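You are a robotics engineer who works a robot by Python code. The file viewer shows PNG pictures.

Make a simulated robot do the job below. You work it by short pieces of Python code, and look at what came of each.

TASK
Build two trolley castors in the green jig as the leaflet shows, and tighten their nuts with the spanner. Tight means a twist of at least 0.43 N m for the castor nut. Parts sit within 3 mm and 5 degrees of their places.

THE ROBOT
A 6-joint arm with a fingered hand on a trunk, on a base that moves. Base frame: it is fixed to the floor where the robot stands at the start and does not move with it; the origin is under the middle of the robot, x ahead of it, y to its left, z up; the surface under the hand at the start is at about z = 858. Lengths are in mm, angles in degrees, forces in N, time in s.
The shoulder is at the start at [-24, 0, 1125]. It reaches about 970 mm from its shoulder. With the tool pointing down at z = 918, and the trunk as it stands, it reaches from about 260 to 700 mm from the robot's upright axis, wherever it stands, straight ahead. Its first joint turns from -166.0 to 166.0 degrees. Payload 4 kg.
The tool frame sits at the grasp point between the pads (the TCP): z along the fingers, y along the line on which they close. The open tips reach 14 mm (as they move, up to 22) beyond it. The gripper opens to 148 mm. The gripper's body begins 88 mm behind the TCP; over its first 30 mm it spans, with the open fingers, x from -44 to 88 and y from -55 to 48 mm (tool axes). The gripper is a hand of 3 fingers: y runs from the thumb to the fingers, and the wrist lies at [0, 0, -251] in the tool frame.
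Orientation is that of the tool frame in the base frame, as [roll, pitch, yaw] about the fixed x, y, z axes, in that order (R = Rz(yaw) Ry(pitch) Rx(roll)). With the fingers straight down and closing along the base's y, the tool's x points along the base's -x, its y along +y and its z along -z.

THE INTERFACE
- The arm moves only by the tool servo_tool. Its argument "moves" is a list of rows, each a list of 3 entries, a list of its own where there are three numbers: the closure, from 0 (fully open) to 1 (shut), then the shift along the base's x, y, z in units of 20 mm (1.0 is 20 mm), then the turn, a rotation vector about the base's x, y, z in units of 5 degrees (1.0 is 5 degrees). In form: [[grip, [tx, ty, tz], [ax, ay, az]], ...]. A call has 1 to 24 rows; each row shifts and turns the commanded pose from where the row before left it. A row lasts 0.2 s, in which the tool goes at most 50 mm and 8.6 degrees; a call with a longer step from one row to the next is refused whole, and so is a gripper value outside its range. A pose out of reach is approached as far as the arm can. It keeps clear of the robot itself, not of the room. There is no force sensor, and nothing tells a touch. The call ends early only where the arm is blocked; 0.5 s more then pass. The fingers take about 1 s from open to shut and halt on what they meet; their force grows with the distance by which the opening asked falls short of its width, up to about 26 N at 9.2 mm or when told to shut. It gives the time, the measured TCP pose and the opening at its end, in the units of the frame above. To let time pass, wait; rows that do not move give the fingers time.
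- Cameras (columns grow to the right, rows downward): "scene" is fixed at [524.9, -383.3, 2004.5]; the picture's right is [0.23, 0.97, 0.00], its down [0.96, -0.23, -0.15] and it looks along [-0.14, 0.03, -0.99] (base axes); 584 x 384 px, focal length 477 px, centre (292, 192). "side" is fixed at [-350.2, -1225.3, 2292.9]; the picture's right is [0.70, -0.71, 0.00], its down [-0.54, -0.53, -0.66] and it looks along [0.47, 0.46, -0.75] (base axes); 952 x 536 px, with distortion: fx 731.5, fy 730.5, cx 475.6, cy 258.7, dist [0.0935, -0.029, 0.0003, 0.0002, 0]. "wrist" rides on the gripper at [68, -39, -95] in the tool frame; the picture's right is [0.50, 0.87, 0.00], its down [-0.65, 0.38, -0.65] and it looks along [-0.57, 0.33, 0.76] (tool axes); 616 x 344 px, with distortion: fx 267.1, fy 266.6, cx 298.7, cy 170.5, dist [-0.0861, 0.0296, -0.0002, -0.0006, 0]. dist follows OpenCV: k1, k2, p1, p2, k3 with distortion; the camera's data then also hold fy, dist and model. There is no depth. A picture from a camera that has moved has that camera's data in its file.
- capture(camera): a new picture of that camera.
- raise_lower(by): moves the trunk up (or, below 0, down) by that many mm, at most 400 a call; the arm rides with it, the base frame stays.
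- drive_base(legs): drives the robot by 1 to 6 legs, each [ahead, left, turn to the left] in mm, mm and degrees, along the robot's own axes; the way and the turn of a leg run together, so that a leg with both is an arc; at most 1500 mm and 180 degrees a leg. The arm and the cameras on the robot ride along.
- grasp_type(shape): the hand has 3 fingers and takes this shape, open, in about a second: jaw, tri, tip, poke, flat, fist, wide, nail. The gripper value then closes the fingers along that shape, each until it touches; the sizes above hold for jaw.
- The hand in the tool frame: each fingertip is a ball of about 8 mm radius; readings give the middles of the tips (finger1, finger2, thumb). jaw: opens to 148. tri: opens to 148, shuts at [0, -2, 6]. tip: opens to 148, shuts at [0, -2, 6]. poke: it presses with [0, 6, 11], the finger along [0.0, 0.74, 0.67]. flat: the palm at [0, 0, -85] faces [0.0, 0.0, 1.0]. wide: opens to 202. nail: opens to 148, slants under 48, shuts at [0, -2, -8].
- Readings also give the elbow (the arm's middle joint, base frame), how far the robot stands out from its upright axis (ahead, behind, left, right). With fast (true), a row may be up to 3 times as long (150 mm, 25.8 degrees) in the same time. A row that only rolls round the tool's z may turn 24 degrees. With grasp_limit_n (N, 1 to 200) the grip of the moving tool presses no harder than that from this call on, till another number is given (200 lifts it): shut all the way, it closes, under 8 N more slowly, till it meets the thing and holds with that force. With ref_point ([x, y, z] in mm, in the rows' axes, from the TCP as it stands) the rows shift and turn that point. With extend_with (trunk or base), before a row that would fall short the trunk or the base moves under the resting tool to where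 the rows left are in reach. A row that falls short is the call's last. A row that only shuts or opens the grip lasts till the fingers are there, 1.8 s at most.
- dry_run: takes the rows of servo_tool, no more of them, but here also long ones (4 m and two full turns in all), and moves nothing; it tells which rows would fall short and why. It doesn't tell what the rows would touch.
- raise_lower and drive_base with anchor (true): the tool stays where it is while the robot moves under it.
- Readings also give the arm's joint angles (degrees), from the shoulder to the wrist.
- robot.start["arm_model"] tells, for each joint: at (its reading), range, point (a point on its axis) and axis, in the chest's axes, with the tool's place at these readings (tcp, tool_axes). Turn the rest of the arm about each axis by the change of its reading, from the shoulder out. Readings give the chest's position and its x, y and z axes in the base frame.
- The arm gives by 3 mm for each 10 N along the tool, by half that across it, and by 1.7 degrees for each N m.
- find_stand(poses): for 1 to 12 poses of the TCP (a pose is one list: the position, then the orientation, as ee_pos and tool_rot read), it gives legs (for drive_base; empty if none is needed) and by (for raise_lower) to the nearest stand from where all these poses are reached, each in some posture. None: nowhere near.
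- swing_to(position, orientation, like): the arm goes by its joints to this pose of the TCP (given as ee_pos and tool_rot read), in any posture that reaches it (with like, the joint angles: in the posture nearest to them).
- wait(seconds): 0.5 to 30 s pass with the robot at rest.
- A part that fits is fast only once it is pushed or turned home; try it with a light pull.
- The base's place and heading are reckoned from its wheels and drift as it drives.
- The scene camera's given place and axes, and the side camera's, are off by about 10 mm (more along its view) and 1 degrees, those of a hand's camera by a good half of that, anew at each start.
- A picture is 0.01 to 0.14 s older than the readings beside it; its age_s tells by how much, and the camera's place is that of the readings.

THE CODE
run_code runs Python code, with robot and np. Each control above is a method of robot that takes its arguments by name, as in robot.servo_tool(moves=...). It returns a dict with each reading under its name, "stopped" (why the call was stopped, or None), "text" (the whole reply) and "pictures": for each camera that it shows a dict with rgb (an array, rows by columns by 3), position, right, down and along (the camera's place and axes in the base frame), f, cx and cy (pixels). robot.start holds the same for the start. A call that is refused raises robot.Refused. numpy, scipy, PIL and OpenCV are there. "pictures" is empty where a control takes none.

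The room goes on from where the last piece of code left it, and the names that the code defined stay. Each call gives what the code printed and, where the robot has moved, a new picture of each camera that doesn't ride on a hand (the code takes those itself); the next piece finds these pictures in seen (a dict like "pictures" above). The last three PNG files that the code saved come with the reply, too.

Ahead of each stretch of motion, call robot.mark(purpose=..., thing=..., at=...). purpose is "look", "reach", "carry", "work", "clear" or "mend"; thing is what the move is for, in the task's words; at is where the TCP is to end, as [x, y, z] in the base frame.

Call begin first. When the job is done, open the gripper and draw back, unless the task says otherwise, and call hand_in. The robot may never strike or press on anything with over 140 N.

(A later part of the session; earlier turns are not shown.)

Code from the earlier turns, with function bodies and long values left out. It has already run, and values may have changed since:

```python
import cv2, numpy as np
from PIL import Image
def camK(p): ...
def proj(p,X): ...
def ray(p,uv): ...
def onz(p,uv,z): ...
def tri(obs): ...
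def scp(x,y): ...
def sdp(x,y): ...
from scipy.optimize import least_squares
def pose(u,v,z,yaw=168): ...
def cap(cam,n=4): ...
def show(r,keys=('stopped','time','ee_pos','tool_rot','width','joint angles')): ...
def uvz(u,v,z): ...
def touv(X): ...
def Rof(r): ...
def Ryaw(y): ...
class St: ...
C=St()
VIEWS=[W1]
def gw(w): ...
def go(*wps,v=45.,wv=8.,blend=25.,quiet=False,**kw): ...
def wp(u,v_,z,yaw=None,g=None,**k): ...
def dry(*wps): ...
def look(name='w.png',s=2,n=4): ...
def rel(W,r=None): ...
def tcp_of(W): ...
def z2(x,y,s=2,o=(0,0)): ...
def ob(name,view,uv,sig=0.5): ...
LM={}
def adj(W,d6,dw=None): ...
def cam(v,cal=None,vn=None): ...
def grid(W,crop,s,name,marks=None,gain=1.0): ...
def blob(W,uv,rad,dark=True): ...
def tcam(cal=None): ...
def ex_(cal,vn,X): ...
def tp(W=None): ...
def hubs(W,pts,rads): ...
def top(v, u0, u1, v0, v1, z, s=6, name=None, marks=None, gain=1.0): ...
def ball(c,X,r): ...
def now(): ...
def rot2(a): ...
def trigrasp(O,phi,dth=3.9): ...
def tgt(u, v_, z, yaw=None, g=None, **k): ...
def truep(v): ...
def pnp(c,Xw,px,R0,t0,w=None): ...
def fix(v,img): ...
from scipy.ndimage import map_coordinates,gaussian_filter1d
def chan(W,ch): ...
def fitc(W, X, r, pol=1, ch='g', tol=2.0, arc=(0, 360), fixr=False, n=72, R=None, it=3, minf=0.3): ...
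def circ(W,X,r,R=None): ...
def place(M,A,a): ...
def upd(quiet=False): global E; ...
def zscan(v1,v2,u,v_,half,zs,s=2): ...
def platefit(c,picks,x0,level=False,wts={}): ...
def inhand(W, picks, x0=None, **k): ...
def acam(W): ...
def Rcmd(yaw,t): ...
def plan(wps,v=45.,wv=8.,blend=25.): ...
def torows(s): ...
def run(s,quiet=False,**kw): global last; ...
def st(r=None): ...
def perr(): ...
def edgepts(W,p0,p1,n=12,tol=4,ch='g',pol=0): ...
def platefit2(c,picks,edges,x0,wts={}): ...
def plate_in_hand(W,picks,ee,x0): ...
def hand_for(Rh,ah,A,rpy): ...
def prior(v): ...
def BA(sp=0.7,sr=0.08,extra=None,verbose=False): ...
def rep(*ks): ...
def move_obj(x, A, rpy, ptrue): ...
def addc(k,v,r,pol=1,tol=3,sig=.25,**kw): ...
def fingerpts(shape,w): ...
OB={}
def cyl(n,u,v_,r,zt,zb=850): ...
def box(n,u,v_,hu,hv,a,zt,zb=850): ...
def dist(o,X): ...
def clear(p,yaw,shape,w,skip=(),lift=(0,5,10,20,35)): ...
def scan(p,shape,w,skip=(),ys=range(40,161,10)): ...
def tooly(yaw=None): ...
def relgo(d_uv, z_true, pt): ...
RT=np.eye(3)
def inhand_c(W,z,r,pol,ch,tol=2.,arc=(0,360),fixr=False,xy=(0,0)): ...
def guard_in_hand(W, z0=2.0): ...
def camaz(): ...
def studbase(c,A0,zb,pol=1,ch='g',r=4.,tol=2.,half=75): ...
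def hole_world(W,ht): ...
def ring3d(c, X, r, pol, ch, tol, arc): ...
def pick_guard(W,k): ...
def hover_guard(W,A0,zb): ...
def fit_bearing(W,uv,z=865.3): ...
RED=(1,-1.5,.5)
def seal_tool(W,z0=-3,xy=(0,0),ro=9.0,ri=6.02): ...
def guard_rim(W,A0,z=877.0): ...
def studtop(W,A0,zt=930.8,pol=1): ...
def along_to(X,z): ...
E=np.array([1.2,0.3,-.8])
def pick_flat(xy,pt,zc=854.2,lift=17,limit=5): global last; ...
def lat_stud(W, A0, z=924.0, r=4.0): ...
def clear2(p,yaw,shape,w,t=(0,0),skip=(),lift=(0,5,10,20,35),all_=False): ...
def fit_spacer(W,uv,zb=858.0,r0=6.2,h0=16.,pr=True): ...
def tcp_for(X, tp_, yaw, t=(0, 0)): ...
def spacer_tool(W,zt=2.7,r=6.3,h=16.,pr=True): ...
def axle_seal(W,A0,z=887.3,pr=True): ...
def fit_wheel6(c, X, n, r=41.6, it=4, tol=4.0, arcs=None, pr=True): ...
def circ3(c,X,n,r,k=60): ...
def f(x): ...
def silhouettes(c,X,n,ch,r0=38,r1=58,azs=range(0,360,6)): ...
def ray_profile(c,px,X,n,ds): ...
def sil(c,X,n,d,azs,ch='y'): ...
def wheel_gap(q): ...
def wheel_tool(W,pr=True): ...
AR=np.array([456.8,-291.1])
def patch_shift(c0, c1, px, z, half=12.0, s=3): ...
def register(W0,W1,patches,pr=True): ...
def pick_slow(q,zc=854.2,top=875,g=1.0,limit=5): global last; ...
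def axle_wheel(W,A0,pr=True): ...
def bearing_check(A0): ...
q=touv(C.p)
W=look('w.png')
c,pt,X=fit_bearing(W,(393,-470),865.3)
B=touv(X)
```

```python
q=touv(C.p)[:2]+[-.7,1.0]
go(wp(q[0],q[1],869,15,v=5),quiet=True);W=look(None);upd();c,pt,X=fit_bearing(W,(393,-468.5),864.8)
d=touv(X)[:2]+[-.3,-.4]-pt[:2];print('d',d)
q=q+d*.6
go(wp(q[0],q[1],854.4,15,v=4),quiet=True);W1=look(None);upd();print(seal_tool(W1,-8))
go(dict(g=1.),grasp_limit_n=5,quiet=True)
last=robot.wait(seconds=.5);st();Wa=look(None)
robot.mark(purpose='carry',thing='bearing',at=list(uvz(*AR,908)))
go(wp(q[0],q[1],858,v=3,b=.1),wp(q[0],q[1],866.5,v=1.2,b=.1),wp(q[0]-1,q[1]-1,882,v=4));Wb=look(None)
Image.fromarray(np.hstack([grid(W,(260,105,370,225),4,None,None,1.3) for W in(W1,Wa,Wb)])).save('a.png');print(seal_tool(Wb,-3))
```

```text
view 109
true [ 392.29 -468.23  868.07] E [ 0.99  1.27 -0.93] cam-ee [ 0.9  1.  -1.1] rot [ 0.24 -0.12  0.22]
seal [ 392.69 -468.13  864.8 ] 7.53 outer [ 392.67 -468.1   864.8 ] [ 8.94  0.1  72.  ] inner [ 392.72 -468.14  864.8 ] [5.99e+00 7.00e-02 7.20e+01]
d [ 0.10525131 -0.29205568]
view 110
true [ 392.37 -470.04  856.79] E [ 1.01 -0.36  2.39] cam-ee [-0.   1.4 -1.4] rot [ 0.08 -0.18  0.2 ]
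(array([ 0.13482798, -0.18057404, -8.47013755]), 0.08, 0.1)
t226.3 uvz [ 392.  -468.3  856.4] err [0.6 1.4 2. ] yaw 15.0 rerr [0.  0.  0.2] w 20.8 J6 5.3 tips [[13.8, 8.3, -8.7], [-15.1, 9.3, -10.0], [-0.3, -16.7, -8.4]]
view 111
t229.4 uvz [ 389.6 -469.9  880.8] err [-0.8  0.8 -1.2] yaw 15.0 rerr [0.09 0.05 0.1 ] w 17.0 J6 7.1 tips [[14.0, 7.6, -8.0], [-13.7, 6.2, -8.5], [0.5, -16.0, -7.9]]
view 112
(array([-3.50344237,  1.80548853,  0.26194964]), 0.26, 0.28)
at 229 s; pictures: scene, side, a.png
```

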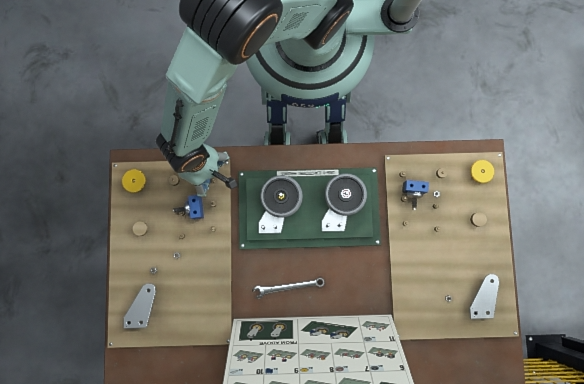

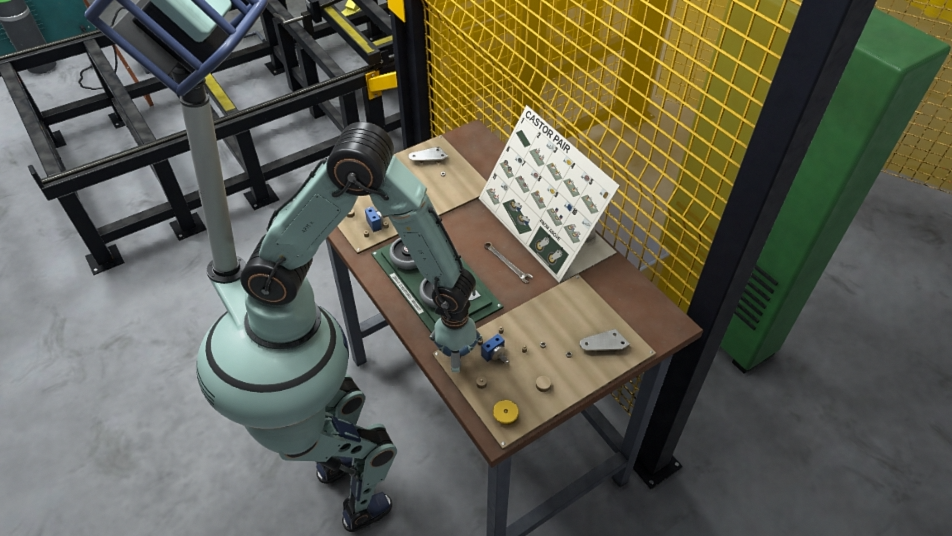

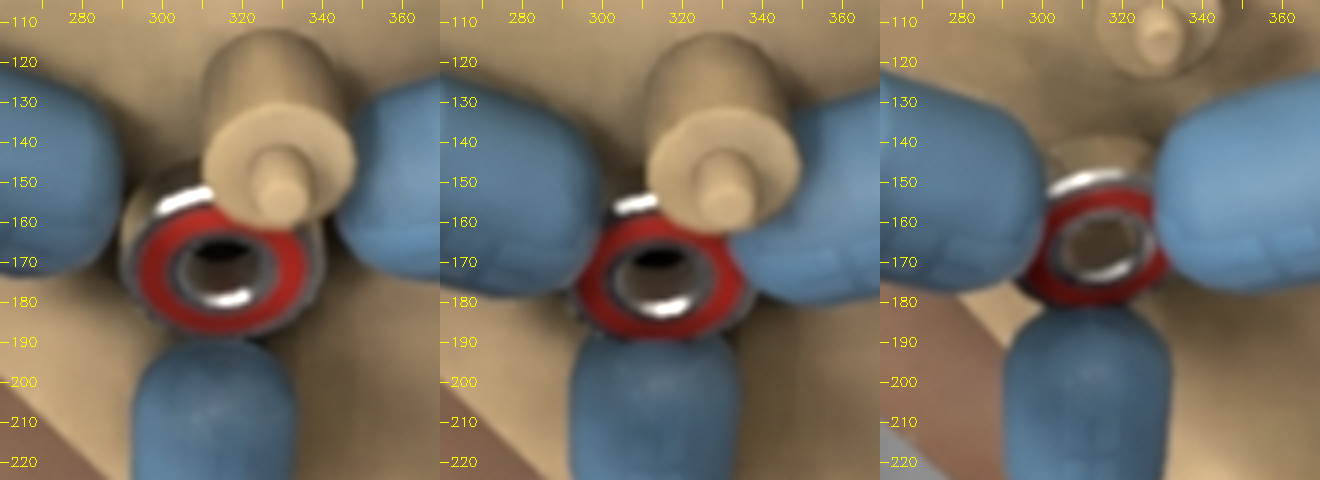

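```python
def fit_rings6(c,X,n,rings,ch,it=4,tol=1.6,ref=(1,0,0),mask=None,pr=True):
    g=chan(c,ch);n=np.array(n,float);X=np.array(X,float)
    for k in range(it):
        n/=np.linalg.norm(n);e1=np.cross(ref,n);e1/=np.linalg.norm(e1);e2=np.cross(n,e1)
        t=np.radians(np.arange(0,360,4.));D=np.cos(t)[:,None]*e1+np.sin(t)[:,None]*e2;PX=[];RR=[]
        for r,pol in rings:
            rr=r+np.arange(-tol,tol+1e-6,tol/20);q=proj(c,X+rr[None,:,None]*D[:,None,:])
            gr=gaussian_filter1d(map_coordinates(g,[q[...,1],q[...,0]],order=3,mode='nearest'),1.5,axis=1,order=1)*pol
            i=gr[:,2:-2].argmax(1)+2;ar=np.arange(len(i));m=gr[ar,i];ok=(m>.3*np.median(m))&(i>2)&(i<38)
            px=proj(c,X+rr[i][:,None]*D)
            if mask is not None: ok&=mask(px)
            PX.append(px[ok]);RR.append(np.full(ok.sum(),r))
        px=np.vstack(PX);RR=np.concatenate(RR);Cc,dv=ray(c,px)
        def f(x):
            nn=n+x[3]*e1+x[4]*e2;nn/=np.linalg.norm(nn);XX=X+x[:3];P=Cc+dv*(((XX-Cc)@nn)/(dv@nn))[:,None];return np.linalg.norm(P-XX,axis=1)-RR
        s=least_squares(f,np.zeros(5),loss='cauchy',f_scale=.1);X=X+s.x[:3];n=n+s.x[3]*e1+s.x[4]*e2;tol=max(tol*.7,.8)
    n/=np.linalg.norm(n)
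    if pr:print('centre',X.round(2),'normal',n.round(3),'tilt %.1f'%np.degrees(np.arccos(abs(n[2]))),'res',np.median(np.abs(s.fun)).round(2),len(px))
    return X,n,px
def notfinger(W):
    b=chan(W,(-1,0,1));m=cv2.dilate((b>12).astype(np.uint8),np.ones((5,5),np.uint8))
    return lambda px:m[px[:,1].round().astype(int),px[:,0].round().astype(int)]==0
def bearing6(W,X0=(0,-.5,-3.5),n0=(0,0,-1.)):
    ct=tcam();ct['rgb']=W['rgb'];return fit_rings6(ct,X0,n0,[(9.0,-1),(6.02,1)],RED,mask=notfinger(W))
for i in (102,104): bearing6(VIEWS[i])
W=look(None,n=8);Xb,nb,px=bearing6(W,(0,0,-3.5),(.1,.2,-1))
grid(W,(280,125,350,195),12,'a.png',[px],1.8);print(last['width'],last['fingertips'])
```

```text
centre [-1.6  -0.46 -3.02] normal [ 0.045 -0.011 -0.999] tilt 2.6 res 0.09 125
centre [-0.9  -0.63 -2.98] normal [ 0.031  0.011 -0.999] tilt 1.9 res 0.08 115
view 113
centre [-1.63  1.03 -2.17] normal [ 0.062  0.176 -0.982] tilt 10.8 res 0.1 123
17.0 [[14.0, 7.6, -8.0], [-13.7, 6.2, -8.5], [0.5, -16.0, -7.9]]
at 229 s; pictures: a.png
```

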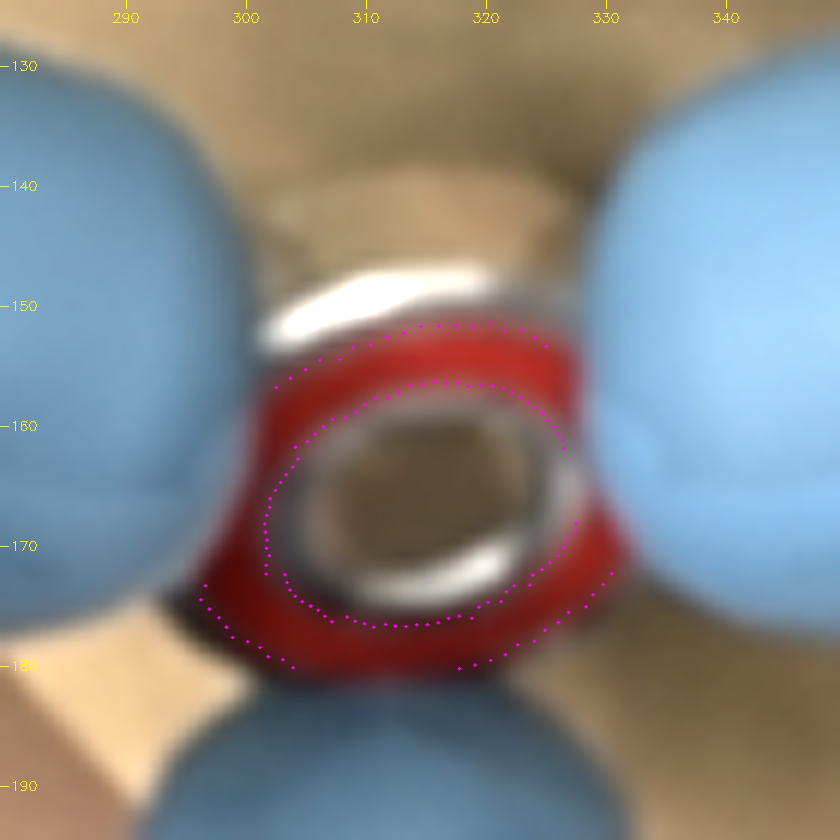

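```python
last=robot.wait(seconds=2);st()
W=look(None,n=8);Xb,nb,px=bearing6(W,Xb,nb)
grid(W,(280,125,350,195),12,'a.png',[px],1.8);
```

```text
t231.4 uvz [ 389.6 -469.7  880.7] err [-0.7  1.  -1.3] yaw 15.0 rerr [0.09 0.05 0.2 ] w 16.7 J6 7.2 tips [[14.0, 7.6, -8.0], [-14.2, 7.9, -9.1], [0.3, -15.6, -8.8]]
view 114
centre [-1.43  0.76 -2.48] normal [ 0.058  0.14  -0.988] tilt 8.7 res 0.12 115
at 231 s; pictures: scene, side, a.png
```

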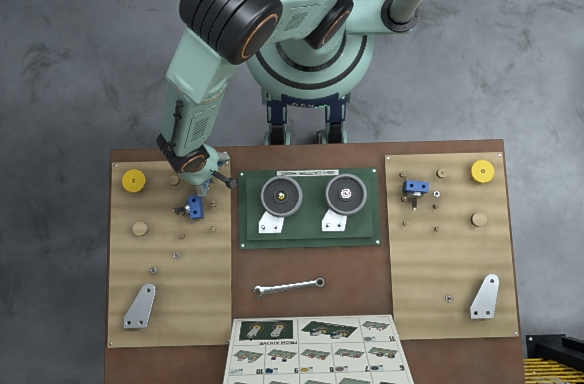

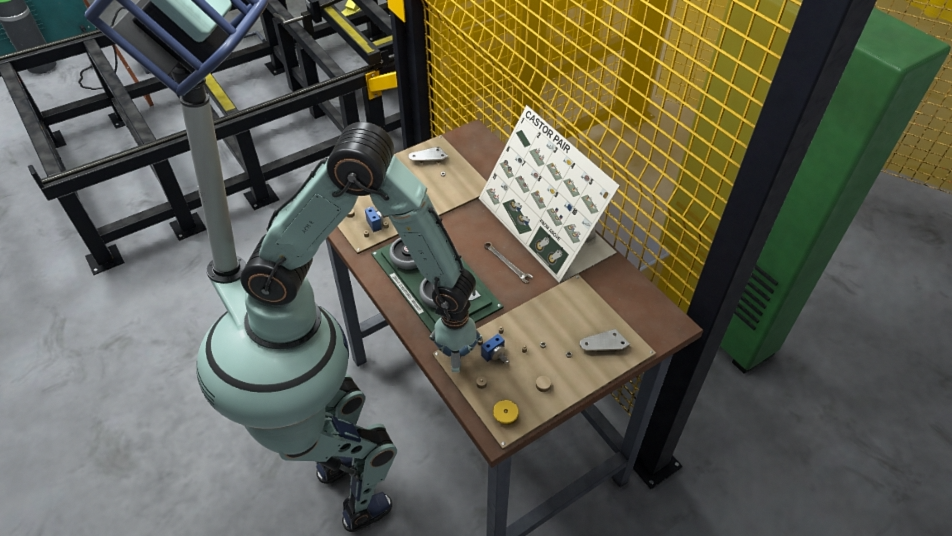

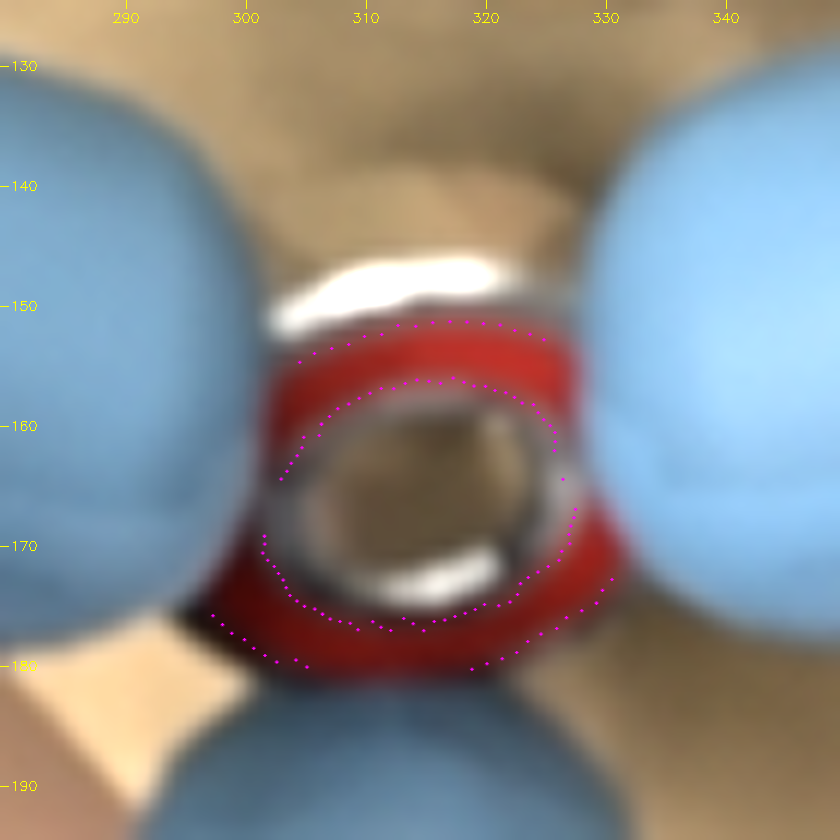

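```python
OB.pop('bR2',None)
q=touv(C.p)
go(wp(q[0],q[1],925,17,v=20,b=15),wp(440,-335,966,50,b=22),wp(AR[0]-.8,AR[1]-.3,954,57,v=18),v=36)
W=look('w.png',n=6);upd();Xb,nb,px=bearing6(W,Xb,nb)
A1,A2=axle_wheel(W,AR);c,p_,R_=acam(W);Xw,nw=fit_wheel6(c,uvz(*AR,908.3),[0,0,1.],tol=3)
grid(W,(250,70,380,200),6,'a.png',[px,circ(c,uvz(*A1,930.7),3.1)[::3],circ(c,uvz(*A1,902.3),6.3)[::3],circ(c,uvz(*A1,908.3),17.7)[::2]],1.3);
```

```text
t233.6 uvz [ 457.3 -289.4  952.6] err [ 1.3  2.  -1.4] yaw 57.0 rerr [-0.15  0.17 -0.2 ] w 17.0 J6 6.5 tips [[13.4, 8.4, -8.6], [-13.9, 7.1, -8.6], [0.3, -15.6, -8.8]]
view 115
true [ 458.37 -288.77  953.26] E [ 2.37  2.63 -0.74] cam-ee [2.1 1.3 1.3] rot [-0.13  0.2  -0.03]
centre [-1.92  1.15 -1.56] normal [ 0.052  0.119 -0.992] tilt 7.4 res 0.08 118
rim [ 457.04 -291.2   908.3 ] [5.0e-02 5.5e+01] hub [ 457.  -290.7  908.3] [ 0.09 67.  ]
centre [ 457.11 -291.45  908.77] normal [-0.006  0.049  0.999] tilt 2.8 res 0.08 68
at 234 s; pictures: scene, side, w.png, a.png
```

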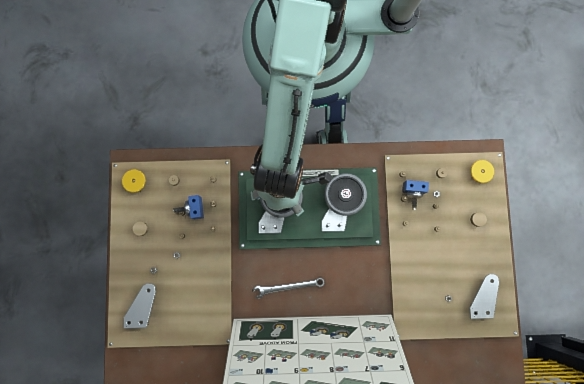

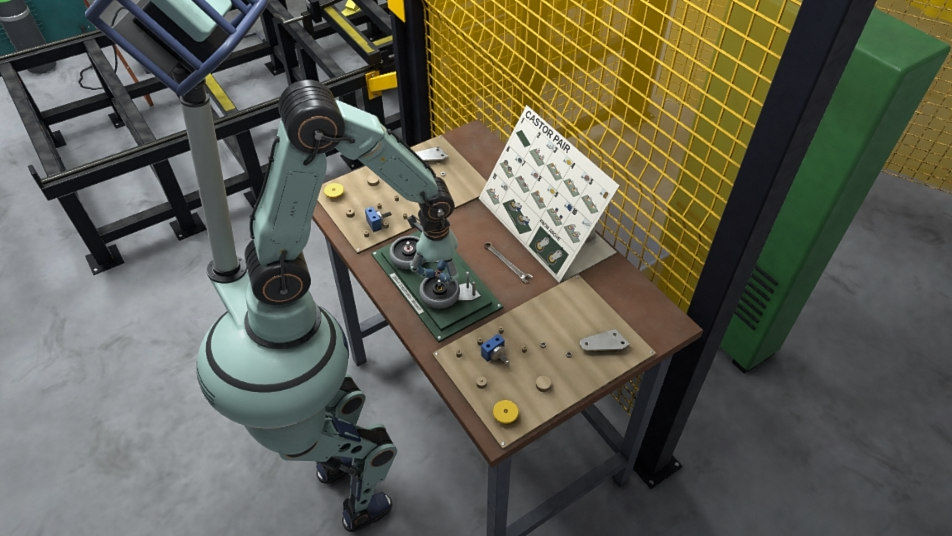

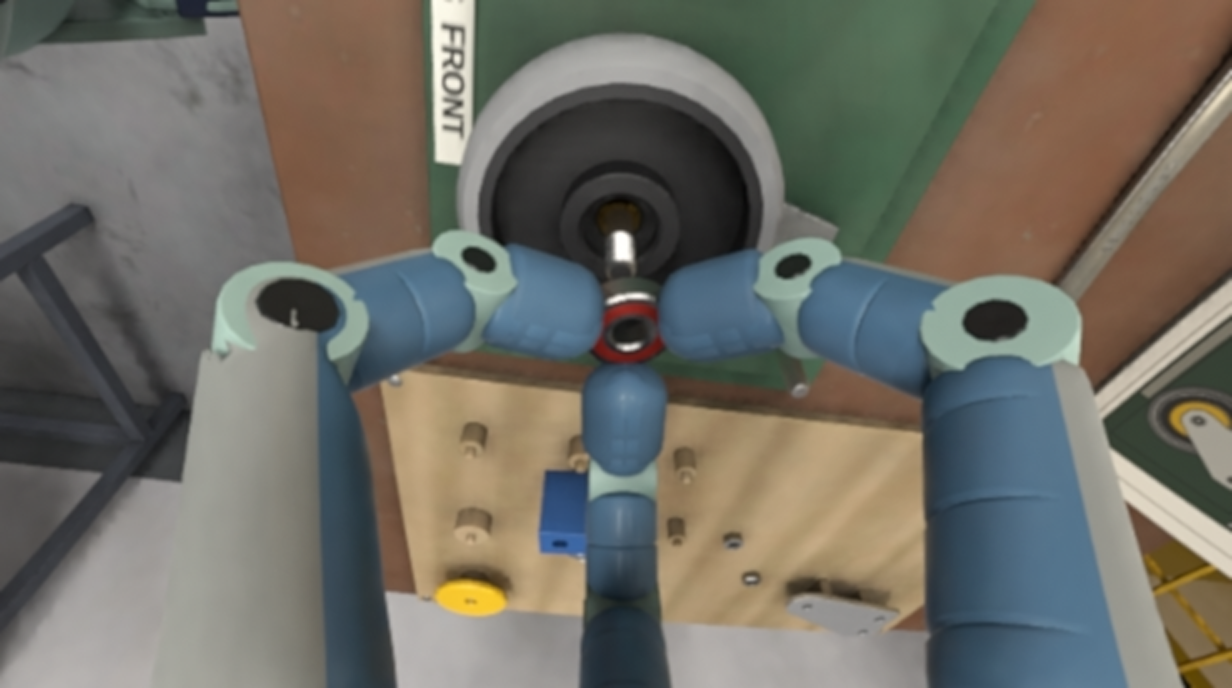

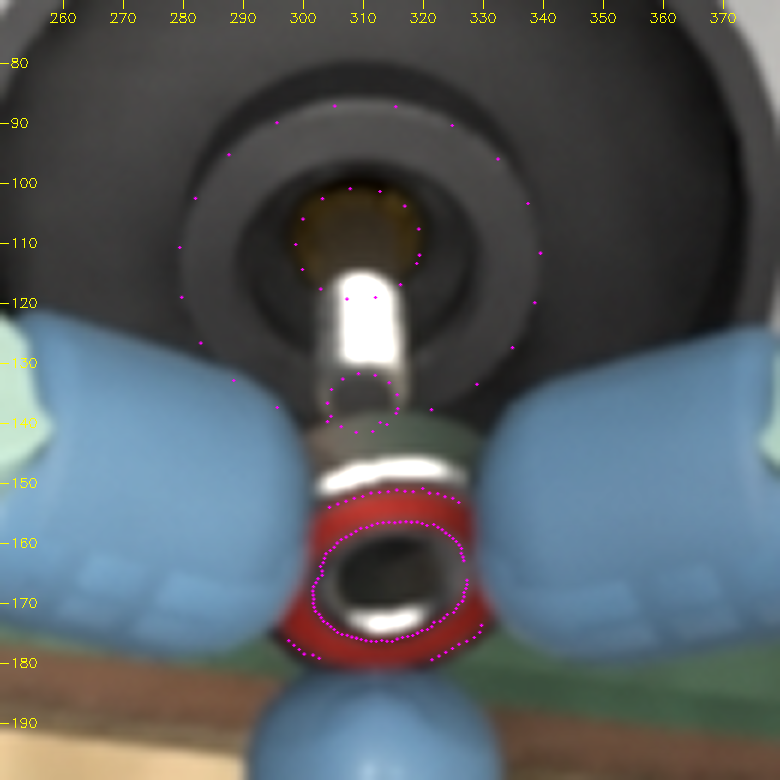

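```python
def bearing_state(W,zt=-3.5):
    global Xb,nb
    Xb,nb,px=bearing6(W,Xb,nb);n=nb-np.array([.035,0,0]);n/=np.linalg.norm(n);top_=along_to(Xb,zt);return top_,top_-7*n,n,px
tp_,bt,n_,px=bearing_state(W)
TB=(-1.4,-5.6)
g_=tcp_for((457.2,-291.,935.8),bt,57,TB);print(g_)
go(wp(g_[0]-1.8,g_[1]-1.9,g_[2]+.7,57,t=TB,v=4),wv=3)
W=look(None,n=6);upd();tp_,bt,n_,px=bearing_state(W)
A1,A2=axle_wheel(W,AR);c,p_,R_=acam(W)
print('bottom',hole_world(W,bt)[0].round(2),'normal',touv(R_@n_).round(3),'d',(A1+[.15,.2]-hole_world(W,bt)[0][:2]).round(2))
grid(W,(250,80,380,200),6,'a.png',[px,circ(c,uvz(*A1,930.7),3.1)[::3],circ(c,uvz(*A1,921),4)[::3],circ(c,uvz(*A1,902.3),6.3)[::3],circ(c,uvz(*A1,908.3),17.7)[::2]],1.3);
```

```text
centre [-1.94  1.16 -1.54] normal [ 0.053  0.118 -0.992] tilt 7.5 res 0.08 118
[ 457.69858736 -290.49190138  939.30344403]
t234.6 uvz [ 455.  -290.2  939.6] err [-0.9  2.2 -0.4] yaw 57.0 rerr [-0.05 -0.06  0.06] w 17.2 J6 5.2 tips [[12.6, 7.1, -8.7], [-13.9, 7.1, -8.6], [0.3, -15.6, -8.8]]
view 116
true [ 455.56 -290.26  938.7 ] E [-0.34  2.14 -1.3 ] cam-ee [ 1.  -0.1 -1.8] rot [-0.12 -0.03 -0.05]
centre [-2.67  1.2  -0.41] normal [ 0.051  0.061 -0.997] tilt 4.6 res 0.08 119
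rim [ 456.75 -291.21  908.3 ] [4.0e-02 5.5e+01] hub [ 456.78 -290.89  908.3 ] [ 0.07 64.  ]
bottom [ 455.   -290.68  935.15] normal [-0.035  0.02   0.999] d [ 1.9  -0.33]
at 235 s; pictures: scene, side, a.png
```

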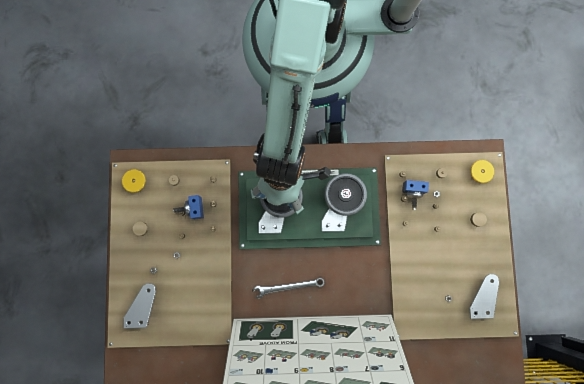

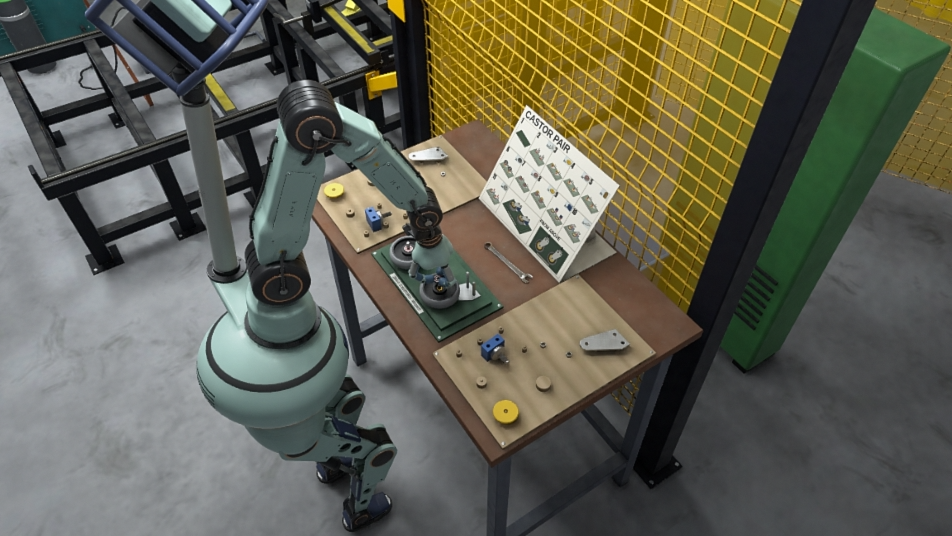

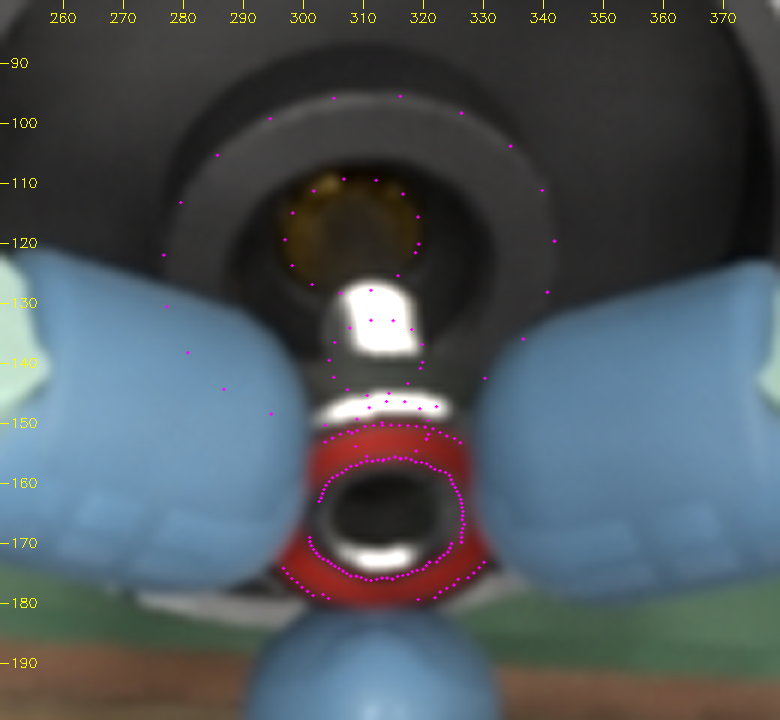

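```python
q=touv(C.p)+[.7,-.2,-1.2]
go(wp(*q,57,t=(-.6,-2.4),v=3),wv=3)
W=look(None,n=6);upd();tp_,bt,n_,px=bearing_state(W)
A1,A2=axle_wheel(W,AR);c,p_,R_=acam(W)
print('bottom',hole_world(W,bt)[0].round(2),'normal',touv(R_@n_).round(3),'d',(A1+[.0,.2]-hole_world(W,bt)[0][:2]).round(2))
grid(W,(250,80,380,200),6,'a.png',[px,circ(c,uvz(*A1,930.7),3.1)[::3],circ(c,uvz(*A1,921),4)[::3],circ(c,uvz(*A1,902.3),6.3)[::3],circ(c,uvz(*A1,908.3),17.7)[::2]],1.3);
```

```text
t235.5 uvz [ 457.7 -291.   938.1] err [ 1.1  1.6 -0.7] yaw 57.0 rerr [ 0.07 -0.08 -0.11] w 17.2 J6 4.7 tips [[12.6, 7.1, -8.7], [-13.9, 7.1, -8.6], [0.3, -15.6, -8.8]]
view 117
true [ 458.09 -290.71  937.13] E [ 1.49  1.89 -1.67] cam-ee [ 0.7  0.6 -1.9] rot [ 0.17 -0.01 -0.13]
centre [-2.56  1.13 -0.53] normal [ 0.053  0.052 -0.997] tilt 4.3 res 0.08 114
rim [ 456.83 -290.88  908.3 ] [5.0e-02 5.5e+01] hub [ 456.76 -290.32  908.3 ] [6.0e-02 6.4e+01]
bottom [ 457.39 -291.07  933.61] normal [0.013 0.006 1.   ] d [-0.56  0.39]
at 235 s; pictures: scene, side, a.png
```

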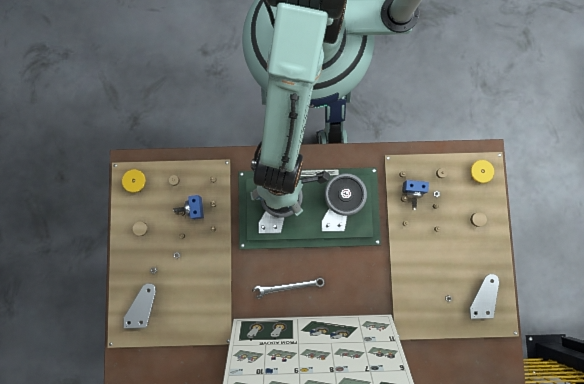

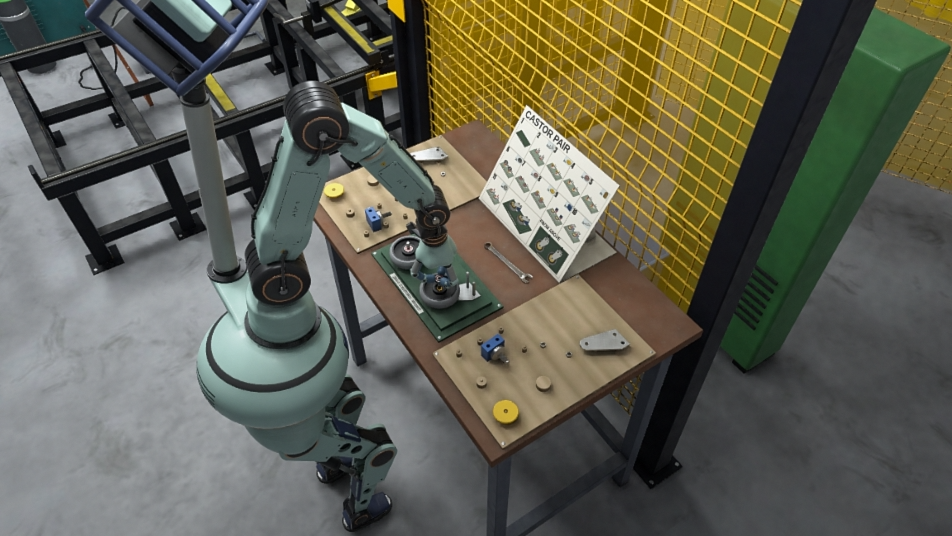

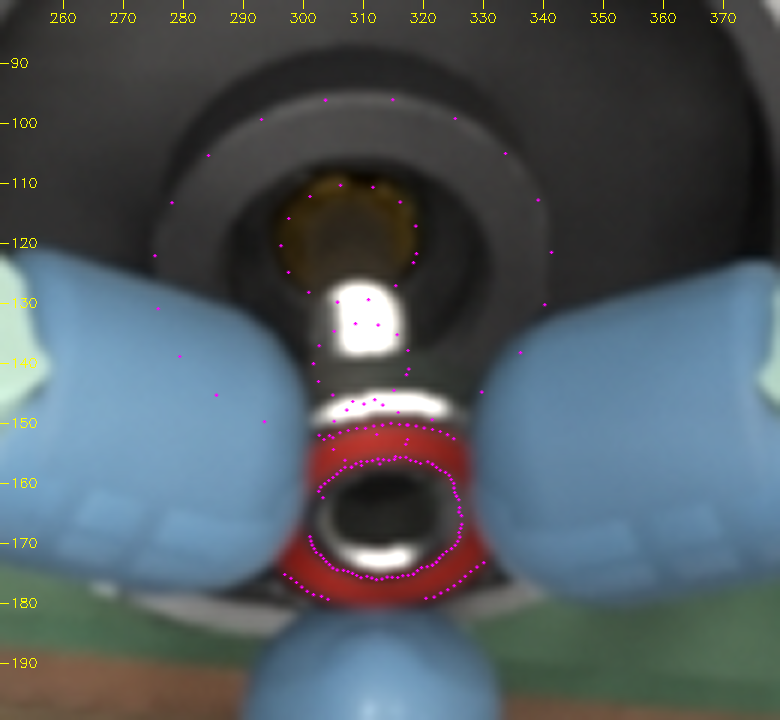

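```python
q=touv(C.p)+[-.25,.15,0]
go(wp(q[0],q[1],925,v=2.7),quiet=True);Wa=look(None);upd();S=seal_tool(Wa,-3.5);print(S)
ok=abs(S[0][2]+3.6)<1.6 and abs(E[2])<2.6
Wb=Wa
if ok:
    go(wp(q[0],q[1],914,t=(-.3,-1),v=6,b=1),wp(q[0],q[1],907.7,t=(0,0),v=3));Wb=look(None);upd();print(seal_tool(Wb,-3.5))
Image.fromarray(np.hstack([grid(W,(260,110,370,230),6,None,None,1.3) for W in(Wa,Wb)])).save('a.png')
```

```text
view 118
true [ 457.49 -291.1   922.36] E [ 1.14  1.34 -2.64] cam-ee [-0.7  0.7 -1.5] rot [ 0.2   0.01 -0.14]
(array([-0.78079728, -0.49262187, -2.86107551]), 0.11, 0.18)
at 237 s; pictures: scene, side, a.png
```

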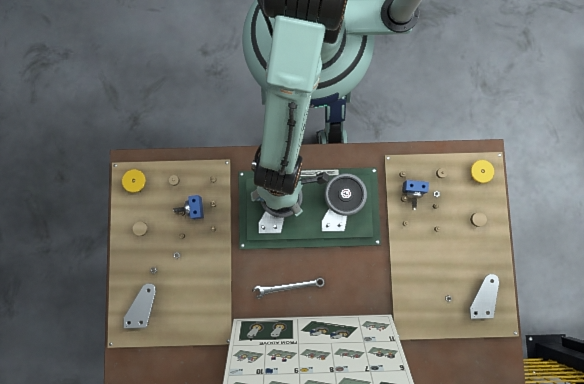

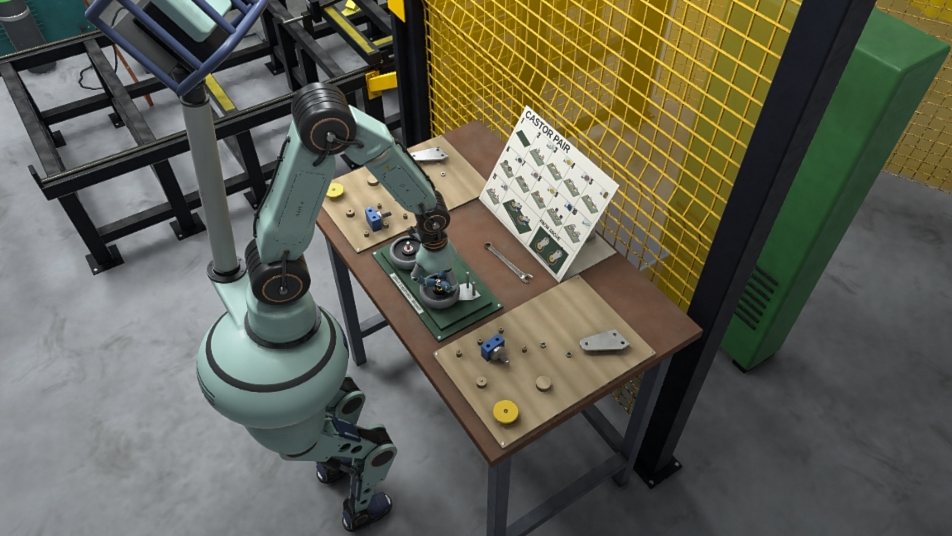

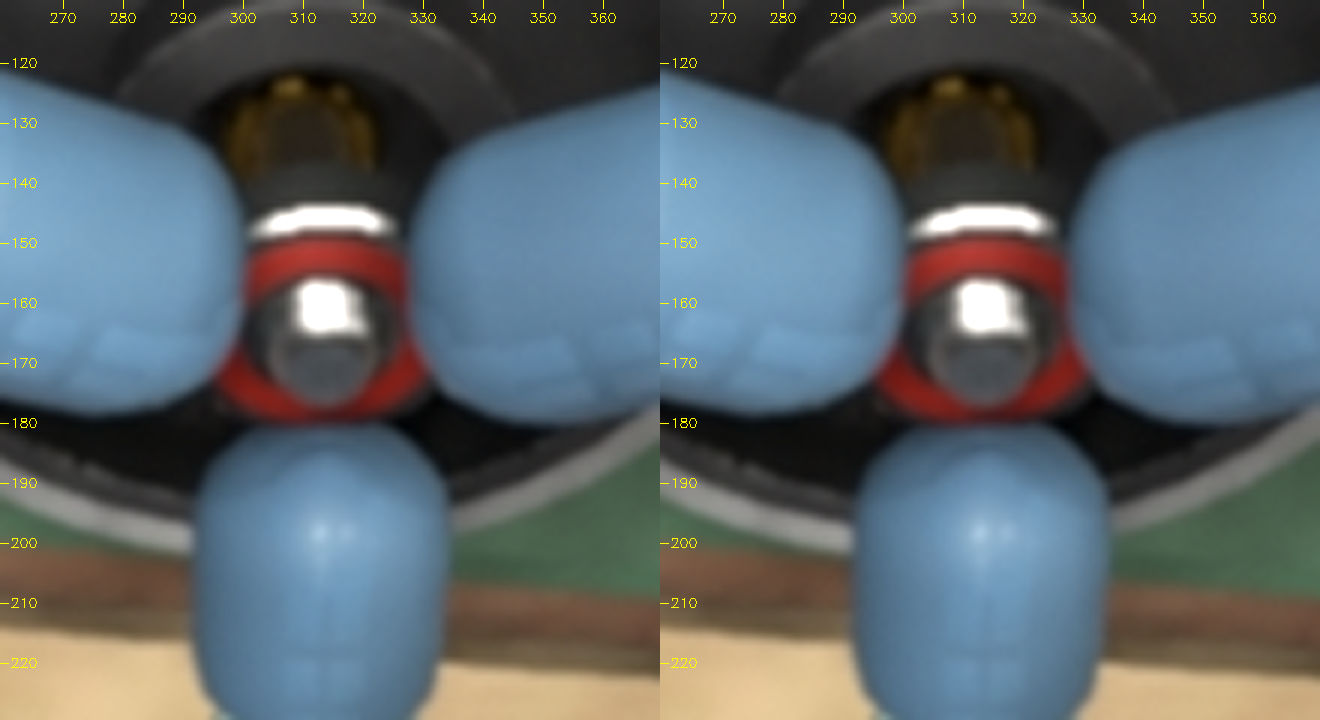

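```python
go(wp(q[0],q[1],914,t=(-.3,-1),v=6,b=1),wp(q[0],q[1],908,t=(0,0),v=3),quiet=True);upd()
robot.mark(purpose='clear',thing='bearing',at=list(uvz(*AR,950)))
go(dict(g=gw(28)),grasp_limit_n=200);W=look(None);upd()
S=seal_tool(W,-2);print(S,hole_world(W,S[0]))
c,p_,R_=acam(W);X,n=fit_wheel6(c,uvz(*AR,908.3),[0,0,1.],tol=3)
grid(W,(250,100,380,220),7,'a.png',[circ(c,X+[0,0,1],9)[::2]],1.4)
print(touv(LM['y1']),touv(LM['y4']))
scan((407,-644,880),'jaw',74,skip=('y1','y1p'),ys=range(20,121,10))
scan((406.5,191.4,880),'jaw',74,skip=('y4','y4p'),ys=range(20,121,10))
```

```text
true [ 457.65 -291.25  907.6 ] E [ 1.3   1.19 -0.4 ] cam-ee [-0.7  1.   0.4] rot [ 0.11 -0.23 -0.03]
t239.5 uvz [ 458.  -292.   907.1] err [ 1.6  0.5 -0.9] yaw 57.0 rerr [ 0.08 -0.35 -0.1 ] w 27.6 J6 4.0 tips [[18.0, 8.9, -9.5], [-17.4, 9.6, -9.1], [0.0, -23.0, -9.2]]
view 119
true [ 457.62 -291.48  907.32] E [ 1.27  0.96 -0.68] cam-ee [-0.7  1.   0.4] rot [ 0.09 -0.26 -0.02]
(array([ 0.76970529, -1.47783216, -3.32331166]), 0.07, 0.07) (array([ 456.50478186, -290.23417556,  910.63536972]), array([ 457.61774561, -291.4822159 ,  907.31504722]))
centre [ 456.87 -290.99  908.41] normal [0.002 0.005 1.   ] tilt 0.3 res 0.05 92
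[ 407.61301178 -644.97787252  877.46163532] [406.16157073 192.51803316 878.34072903]
(407, -644, 880) [(20, 36.4, 'y2p'), (30, 37.9, 'wpR'), (40, 40.1, 'wpR'), (50, 45.0, 'blRs'), (60, 40.7, 'blRs'), (70, 40.1, 'blRs'), (80, 33.8, 'y2p'), (90, 27.2, 'y2p'), (100, 23.0, 'y2p'), (110, 21.9, 'y2p'), (120, 24.1, 'y2p')]
(406.5, 191.4, 880) [(20, 33.5, 'y3p'), (30, 26.9, 'y3p'), (40, 22.5, 'y3p'), (50, 21.3, 'y3p'), (60, 23.5, 'y3p'), (70, 28.6, 'y3p'), (80, 35.6, 'y3p'), (90, 43.7, 'y3p'), (100, 52.1, 'y3p'), (110, 46.6, 'wpL'), (120, 41.6, 'wpL')]
at 240 s; pictures: scene, side, a.png
```

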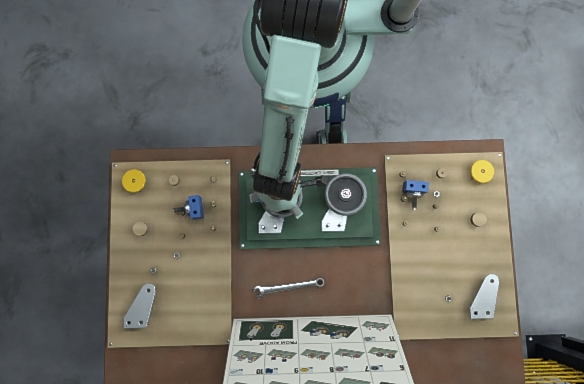

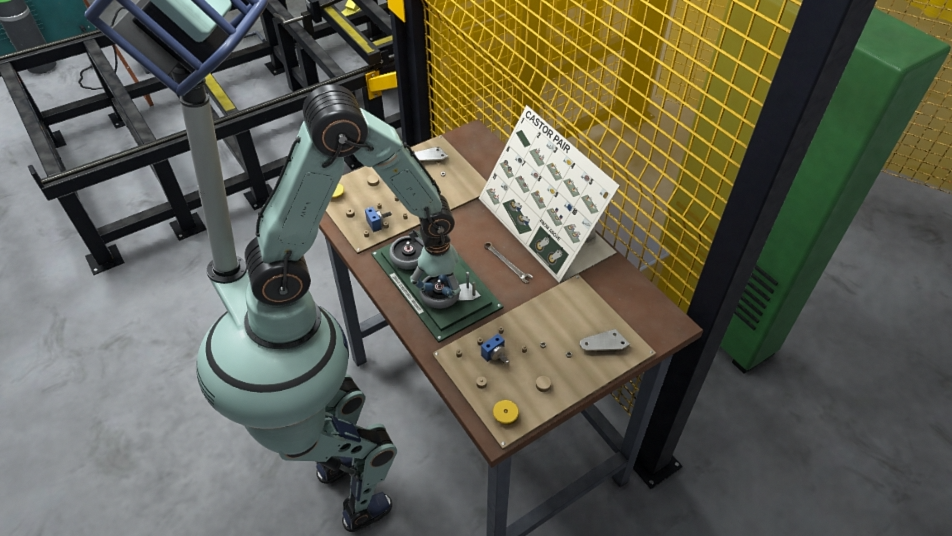

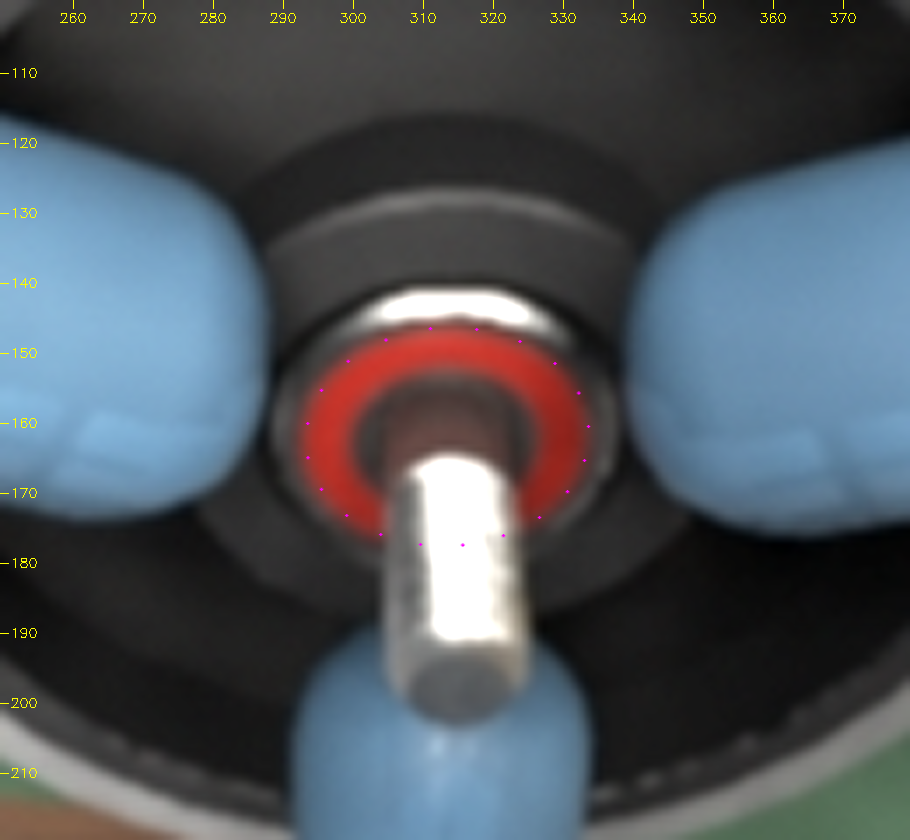

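```python
q=touv(C.p)
robot.mark(purpose='reach',thing='yellow guard',at=list(uvz(407.6,-645,880)))
go(wp(q[0],q[1],952,57,gw(28),v=22,b=12),wp(430,-480,962,57,gw(45),b=40),wp(406.5,-645.5,940,57,gw(48),b=18))
last=robot.grasp_type(shape='jaw');C.g=0.
go(wp(406.5,-645.5,932,57,gw(80),v=2.5,b=.1),wp(406.5,-645.5,908,57,gw(74),v=6))
last=robot.wait(seconds=.5);st()
W=look('w.png');upd()
c,p_,R_=acam(W);az=camaz()+180
X,e,n=ring3d(c,LM['y1']-[0,0,1.2],27.62,-1,'y',4,(az-95,az+95));print(touv(X),e,n)
```

```text
t242.0 uvz [ 405.2 -648.8  939.8] err [-1.3 -3.3 -0.2] yaw 57.0 rerr [0.3  0.21 0.  ] w 48.1 J6 -42.0 tips [[28.1, 16.2, -8.1], [-26.9, 15.9, -8.4], [-0.1, -32.0, -8.2]]
t245.1 uvz [ 408.6 -646.3  906. ] err [ 2.1 -0.8 -2. ] yaw 57.0 rerr [0.17 0.15 0.1 ] w 68.2 J6 -42.0 tips [[33.0, 19.8, 5.2], [-34.0, 19.5, 5.4], [0.1, -44.4, 4.9]]
t245.6 uvz [ 408.5 -646.4  906.1] err [ 2.  -0.9 -1.9] yaw 57.0 rerr [0.13 0.06 0.1 ] w 72.8 J6 -42.0 tips [[38.8, 21.5, 5.9], [-38.7, 21.8, 6.0], [-0.3, -45.0, 6.2]]
view 120
true [ 407.56 -645.5   905.47] E [ 1.06  0.   -2.53] cam-ee [-1.8  1.7 -1.3] rot [ 0.23  0.21 -0.08]
[ 406.29180868 -646.04332515  875.63278094] 0.08773670816502666 38
at 246 s; pictures: scene, side, w.png
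```

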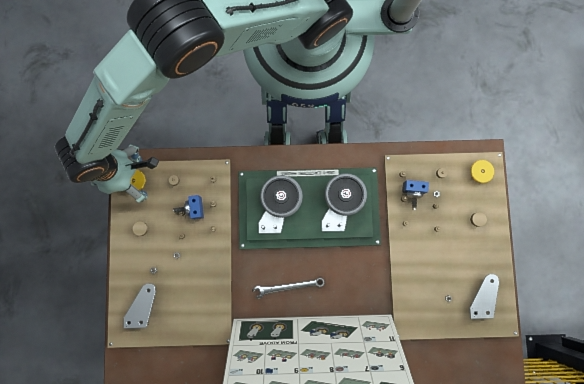

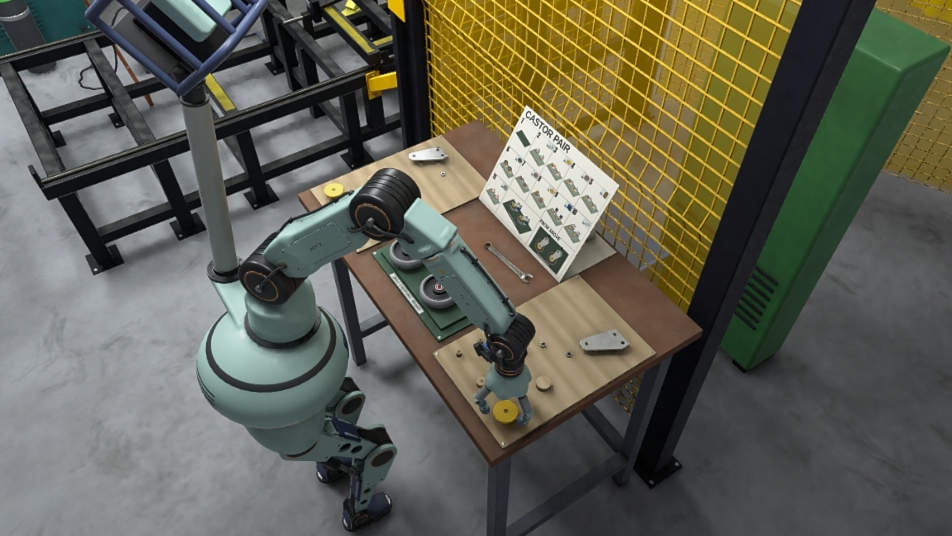

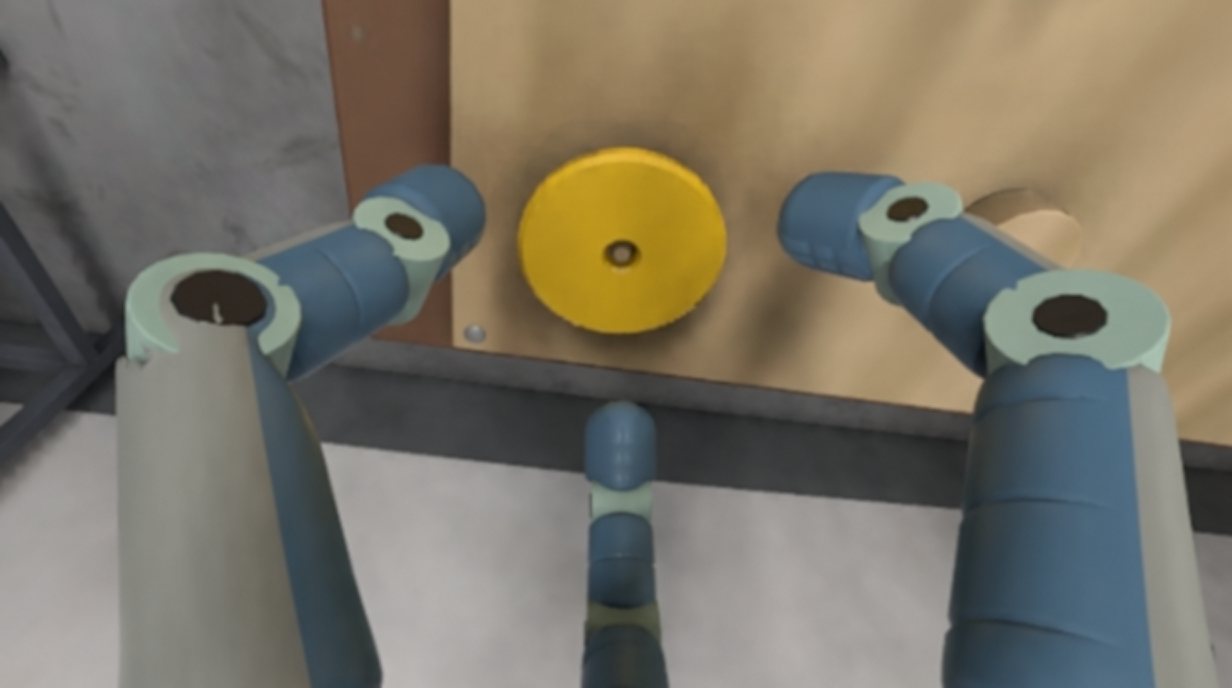

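```python
def guard_tool(W,z0=3.5):
    ct=tcam();ct['rgb']=W['rgb'];X=np.array([0,0,z0]);Cc=camK(ct)[3]
    for i in range(3):
        X,r_,e,n=fitc(ct,X,27.62,-1,'y',3,((60,240),),R=RT);X=Cc+(X-Cc)*27.62/r_
    return X,round(e,2)
for i in (32,33,38,39): print(i,guard_tool(VIEWS[i]))
def down_guard(W,k):
    c,p_,R_=acam(W);az=camaz()+180
    X,e,n=ring3d(c,LM[k]-[0,0,1.2],27.62,-1,'y',4,(az-95,az+95));X=touv(X)
    d=X[:2]+tooly()*.5-touv(p_)[:2];q=touv(C.p)+np.r_[d*.7,0];q[2]=X[2]+3.2-E[2]*.5
    go(wp(q[0],q[1],q[2]+12,b=4,v=12),wp(*q,v=7),quiet=True);Wa=look(None);upd();print(guard_tool(Wa));return Wa
Wa=down_guard(W,'y1')
```

```text
32 (array([-1.10806658,  0.12811991,  3.3041268 ]), 0.13)
33 (array([-0.45086413, -0.64237553,  3.35131981]), 0.1)
38 (array([-0.3570897 , -0.9324174 ,  4.85400242]), 0.08)
39 (array([-0.51508406, -1.06112043,  5.27976934]), 0.07)
view 121
true [ 406.83 -644.63  879.61] E [ 0.89  1.38 -0.48] cam-ee [ 1.9 -0.2  0. ] rot [ 0.17  0.18 -0.09]
(array([-1.70507406,  0.57742008,  3.78022216]), 0.15)
at 247 s; pictures: scene, side
```

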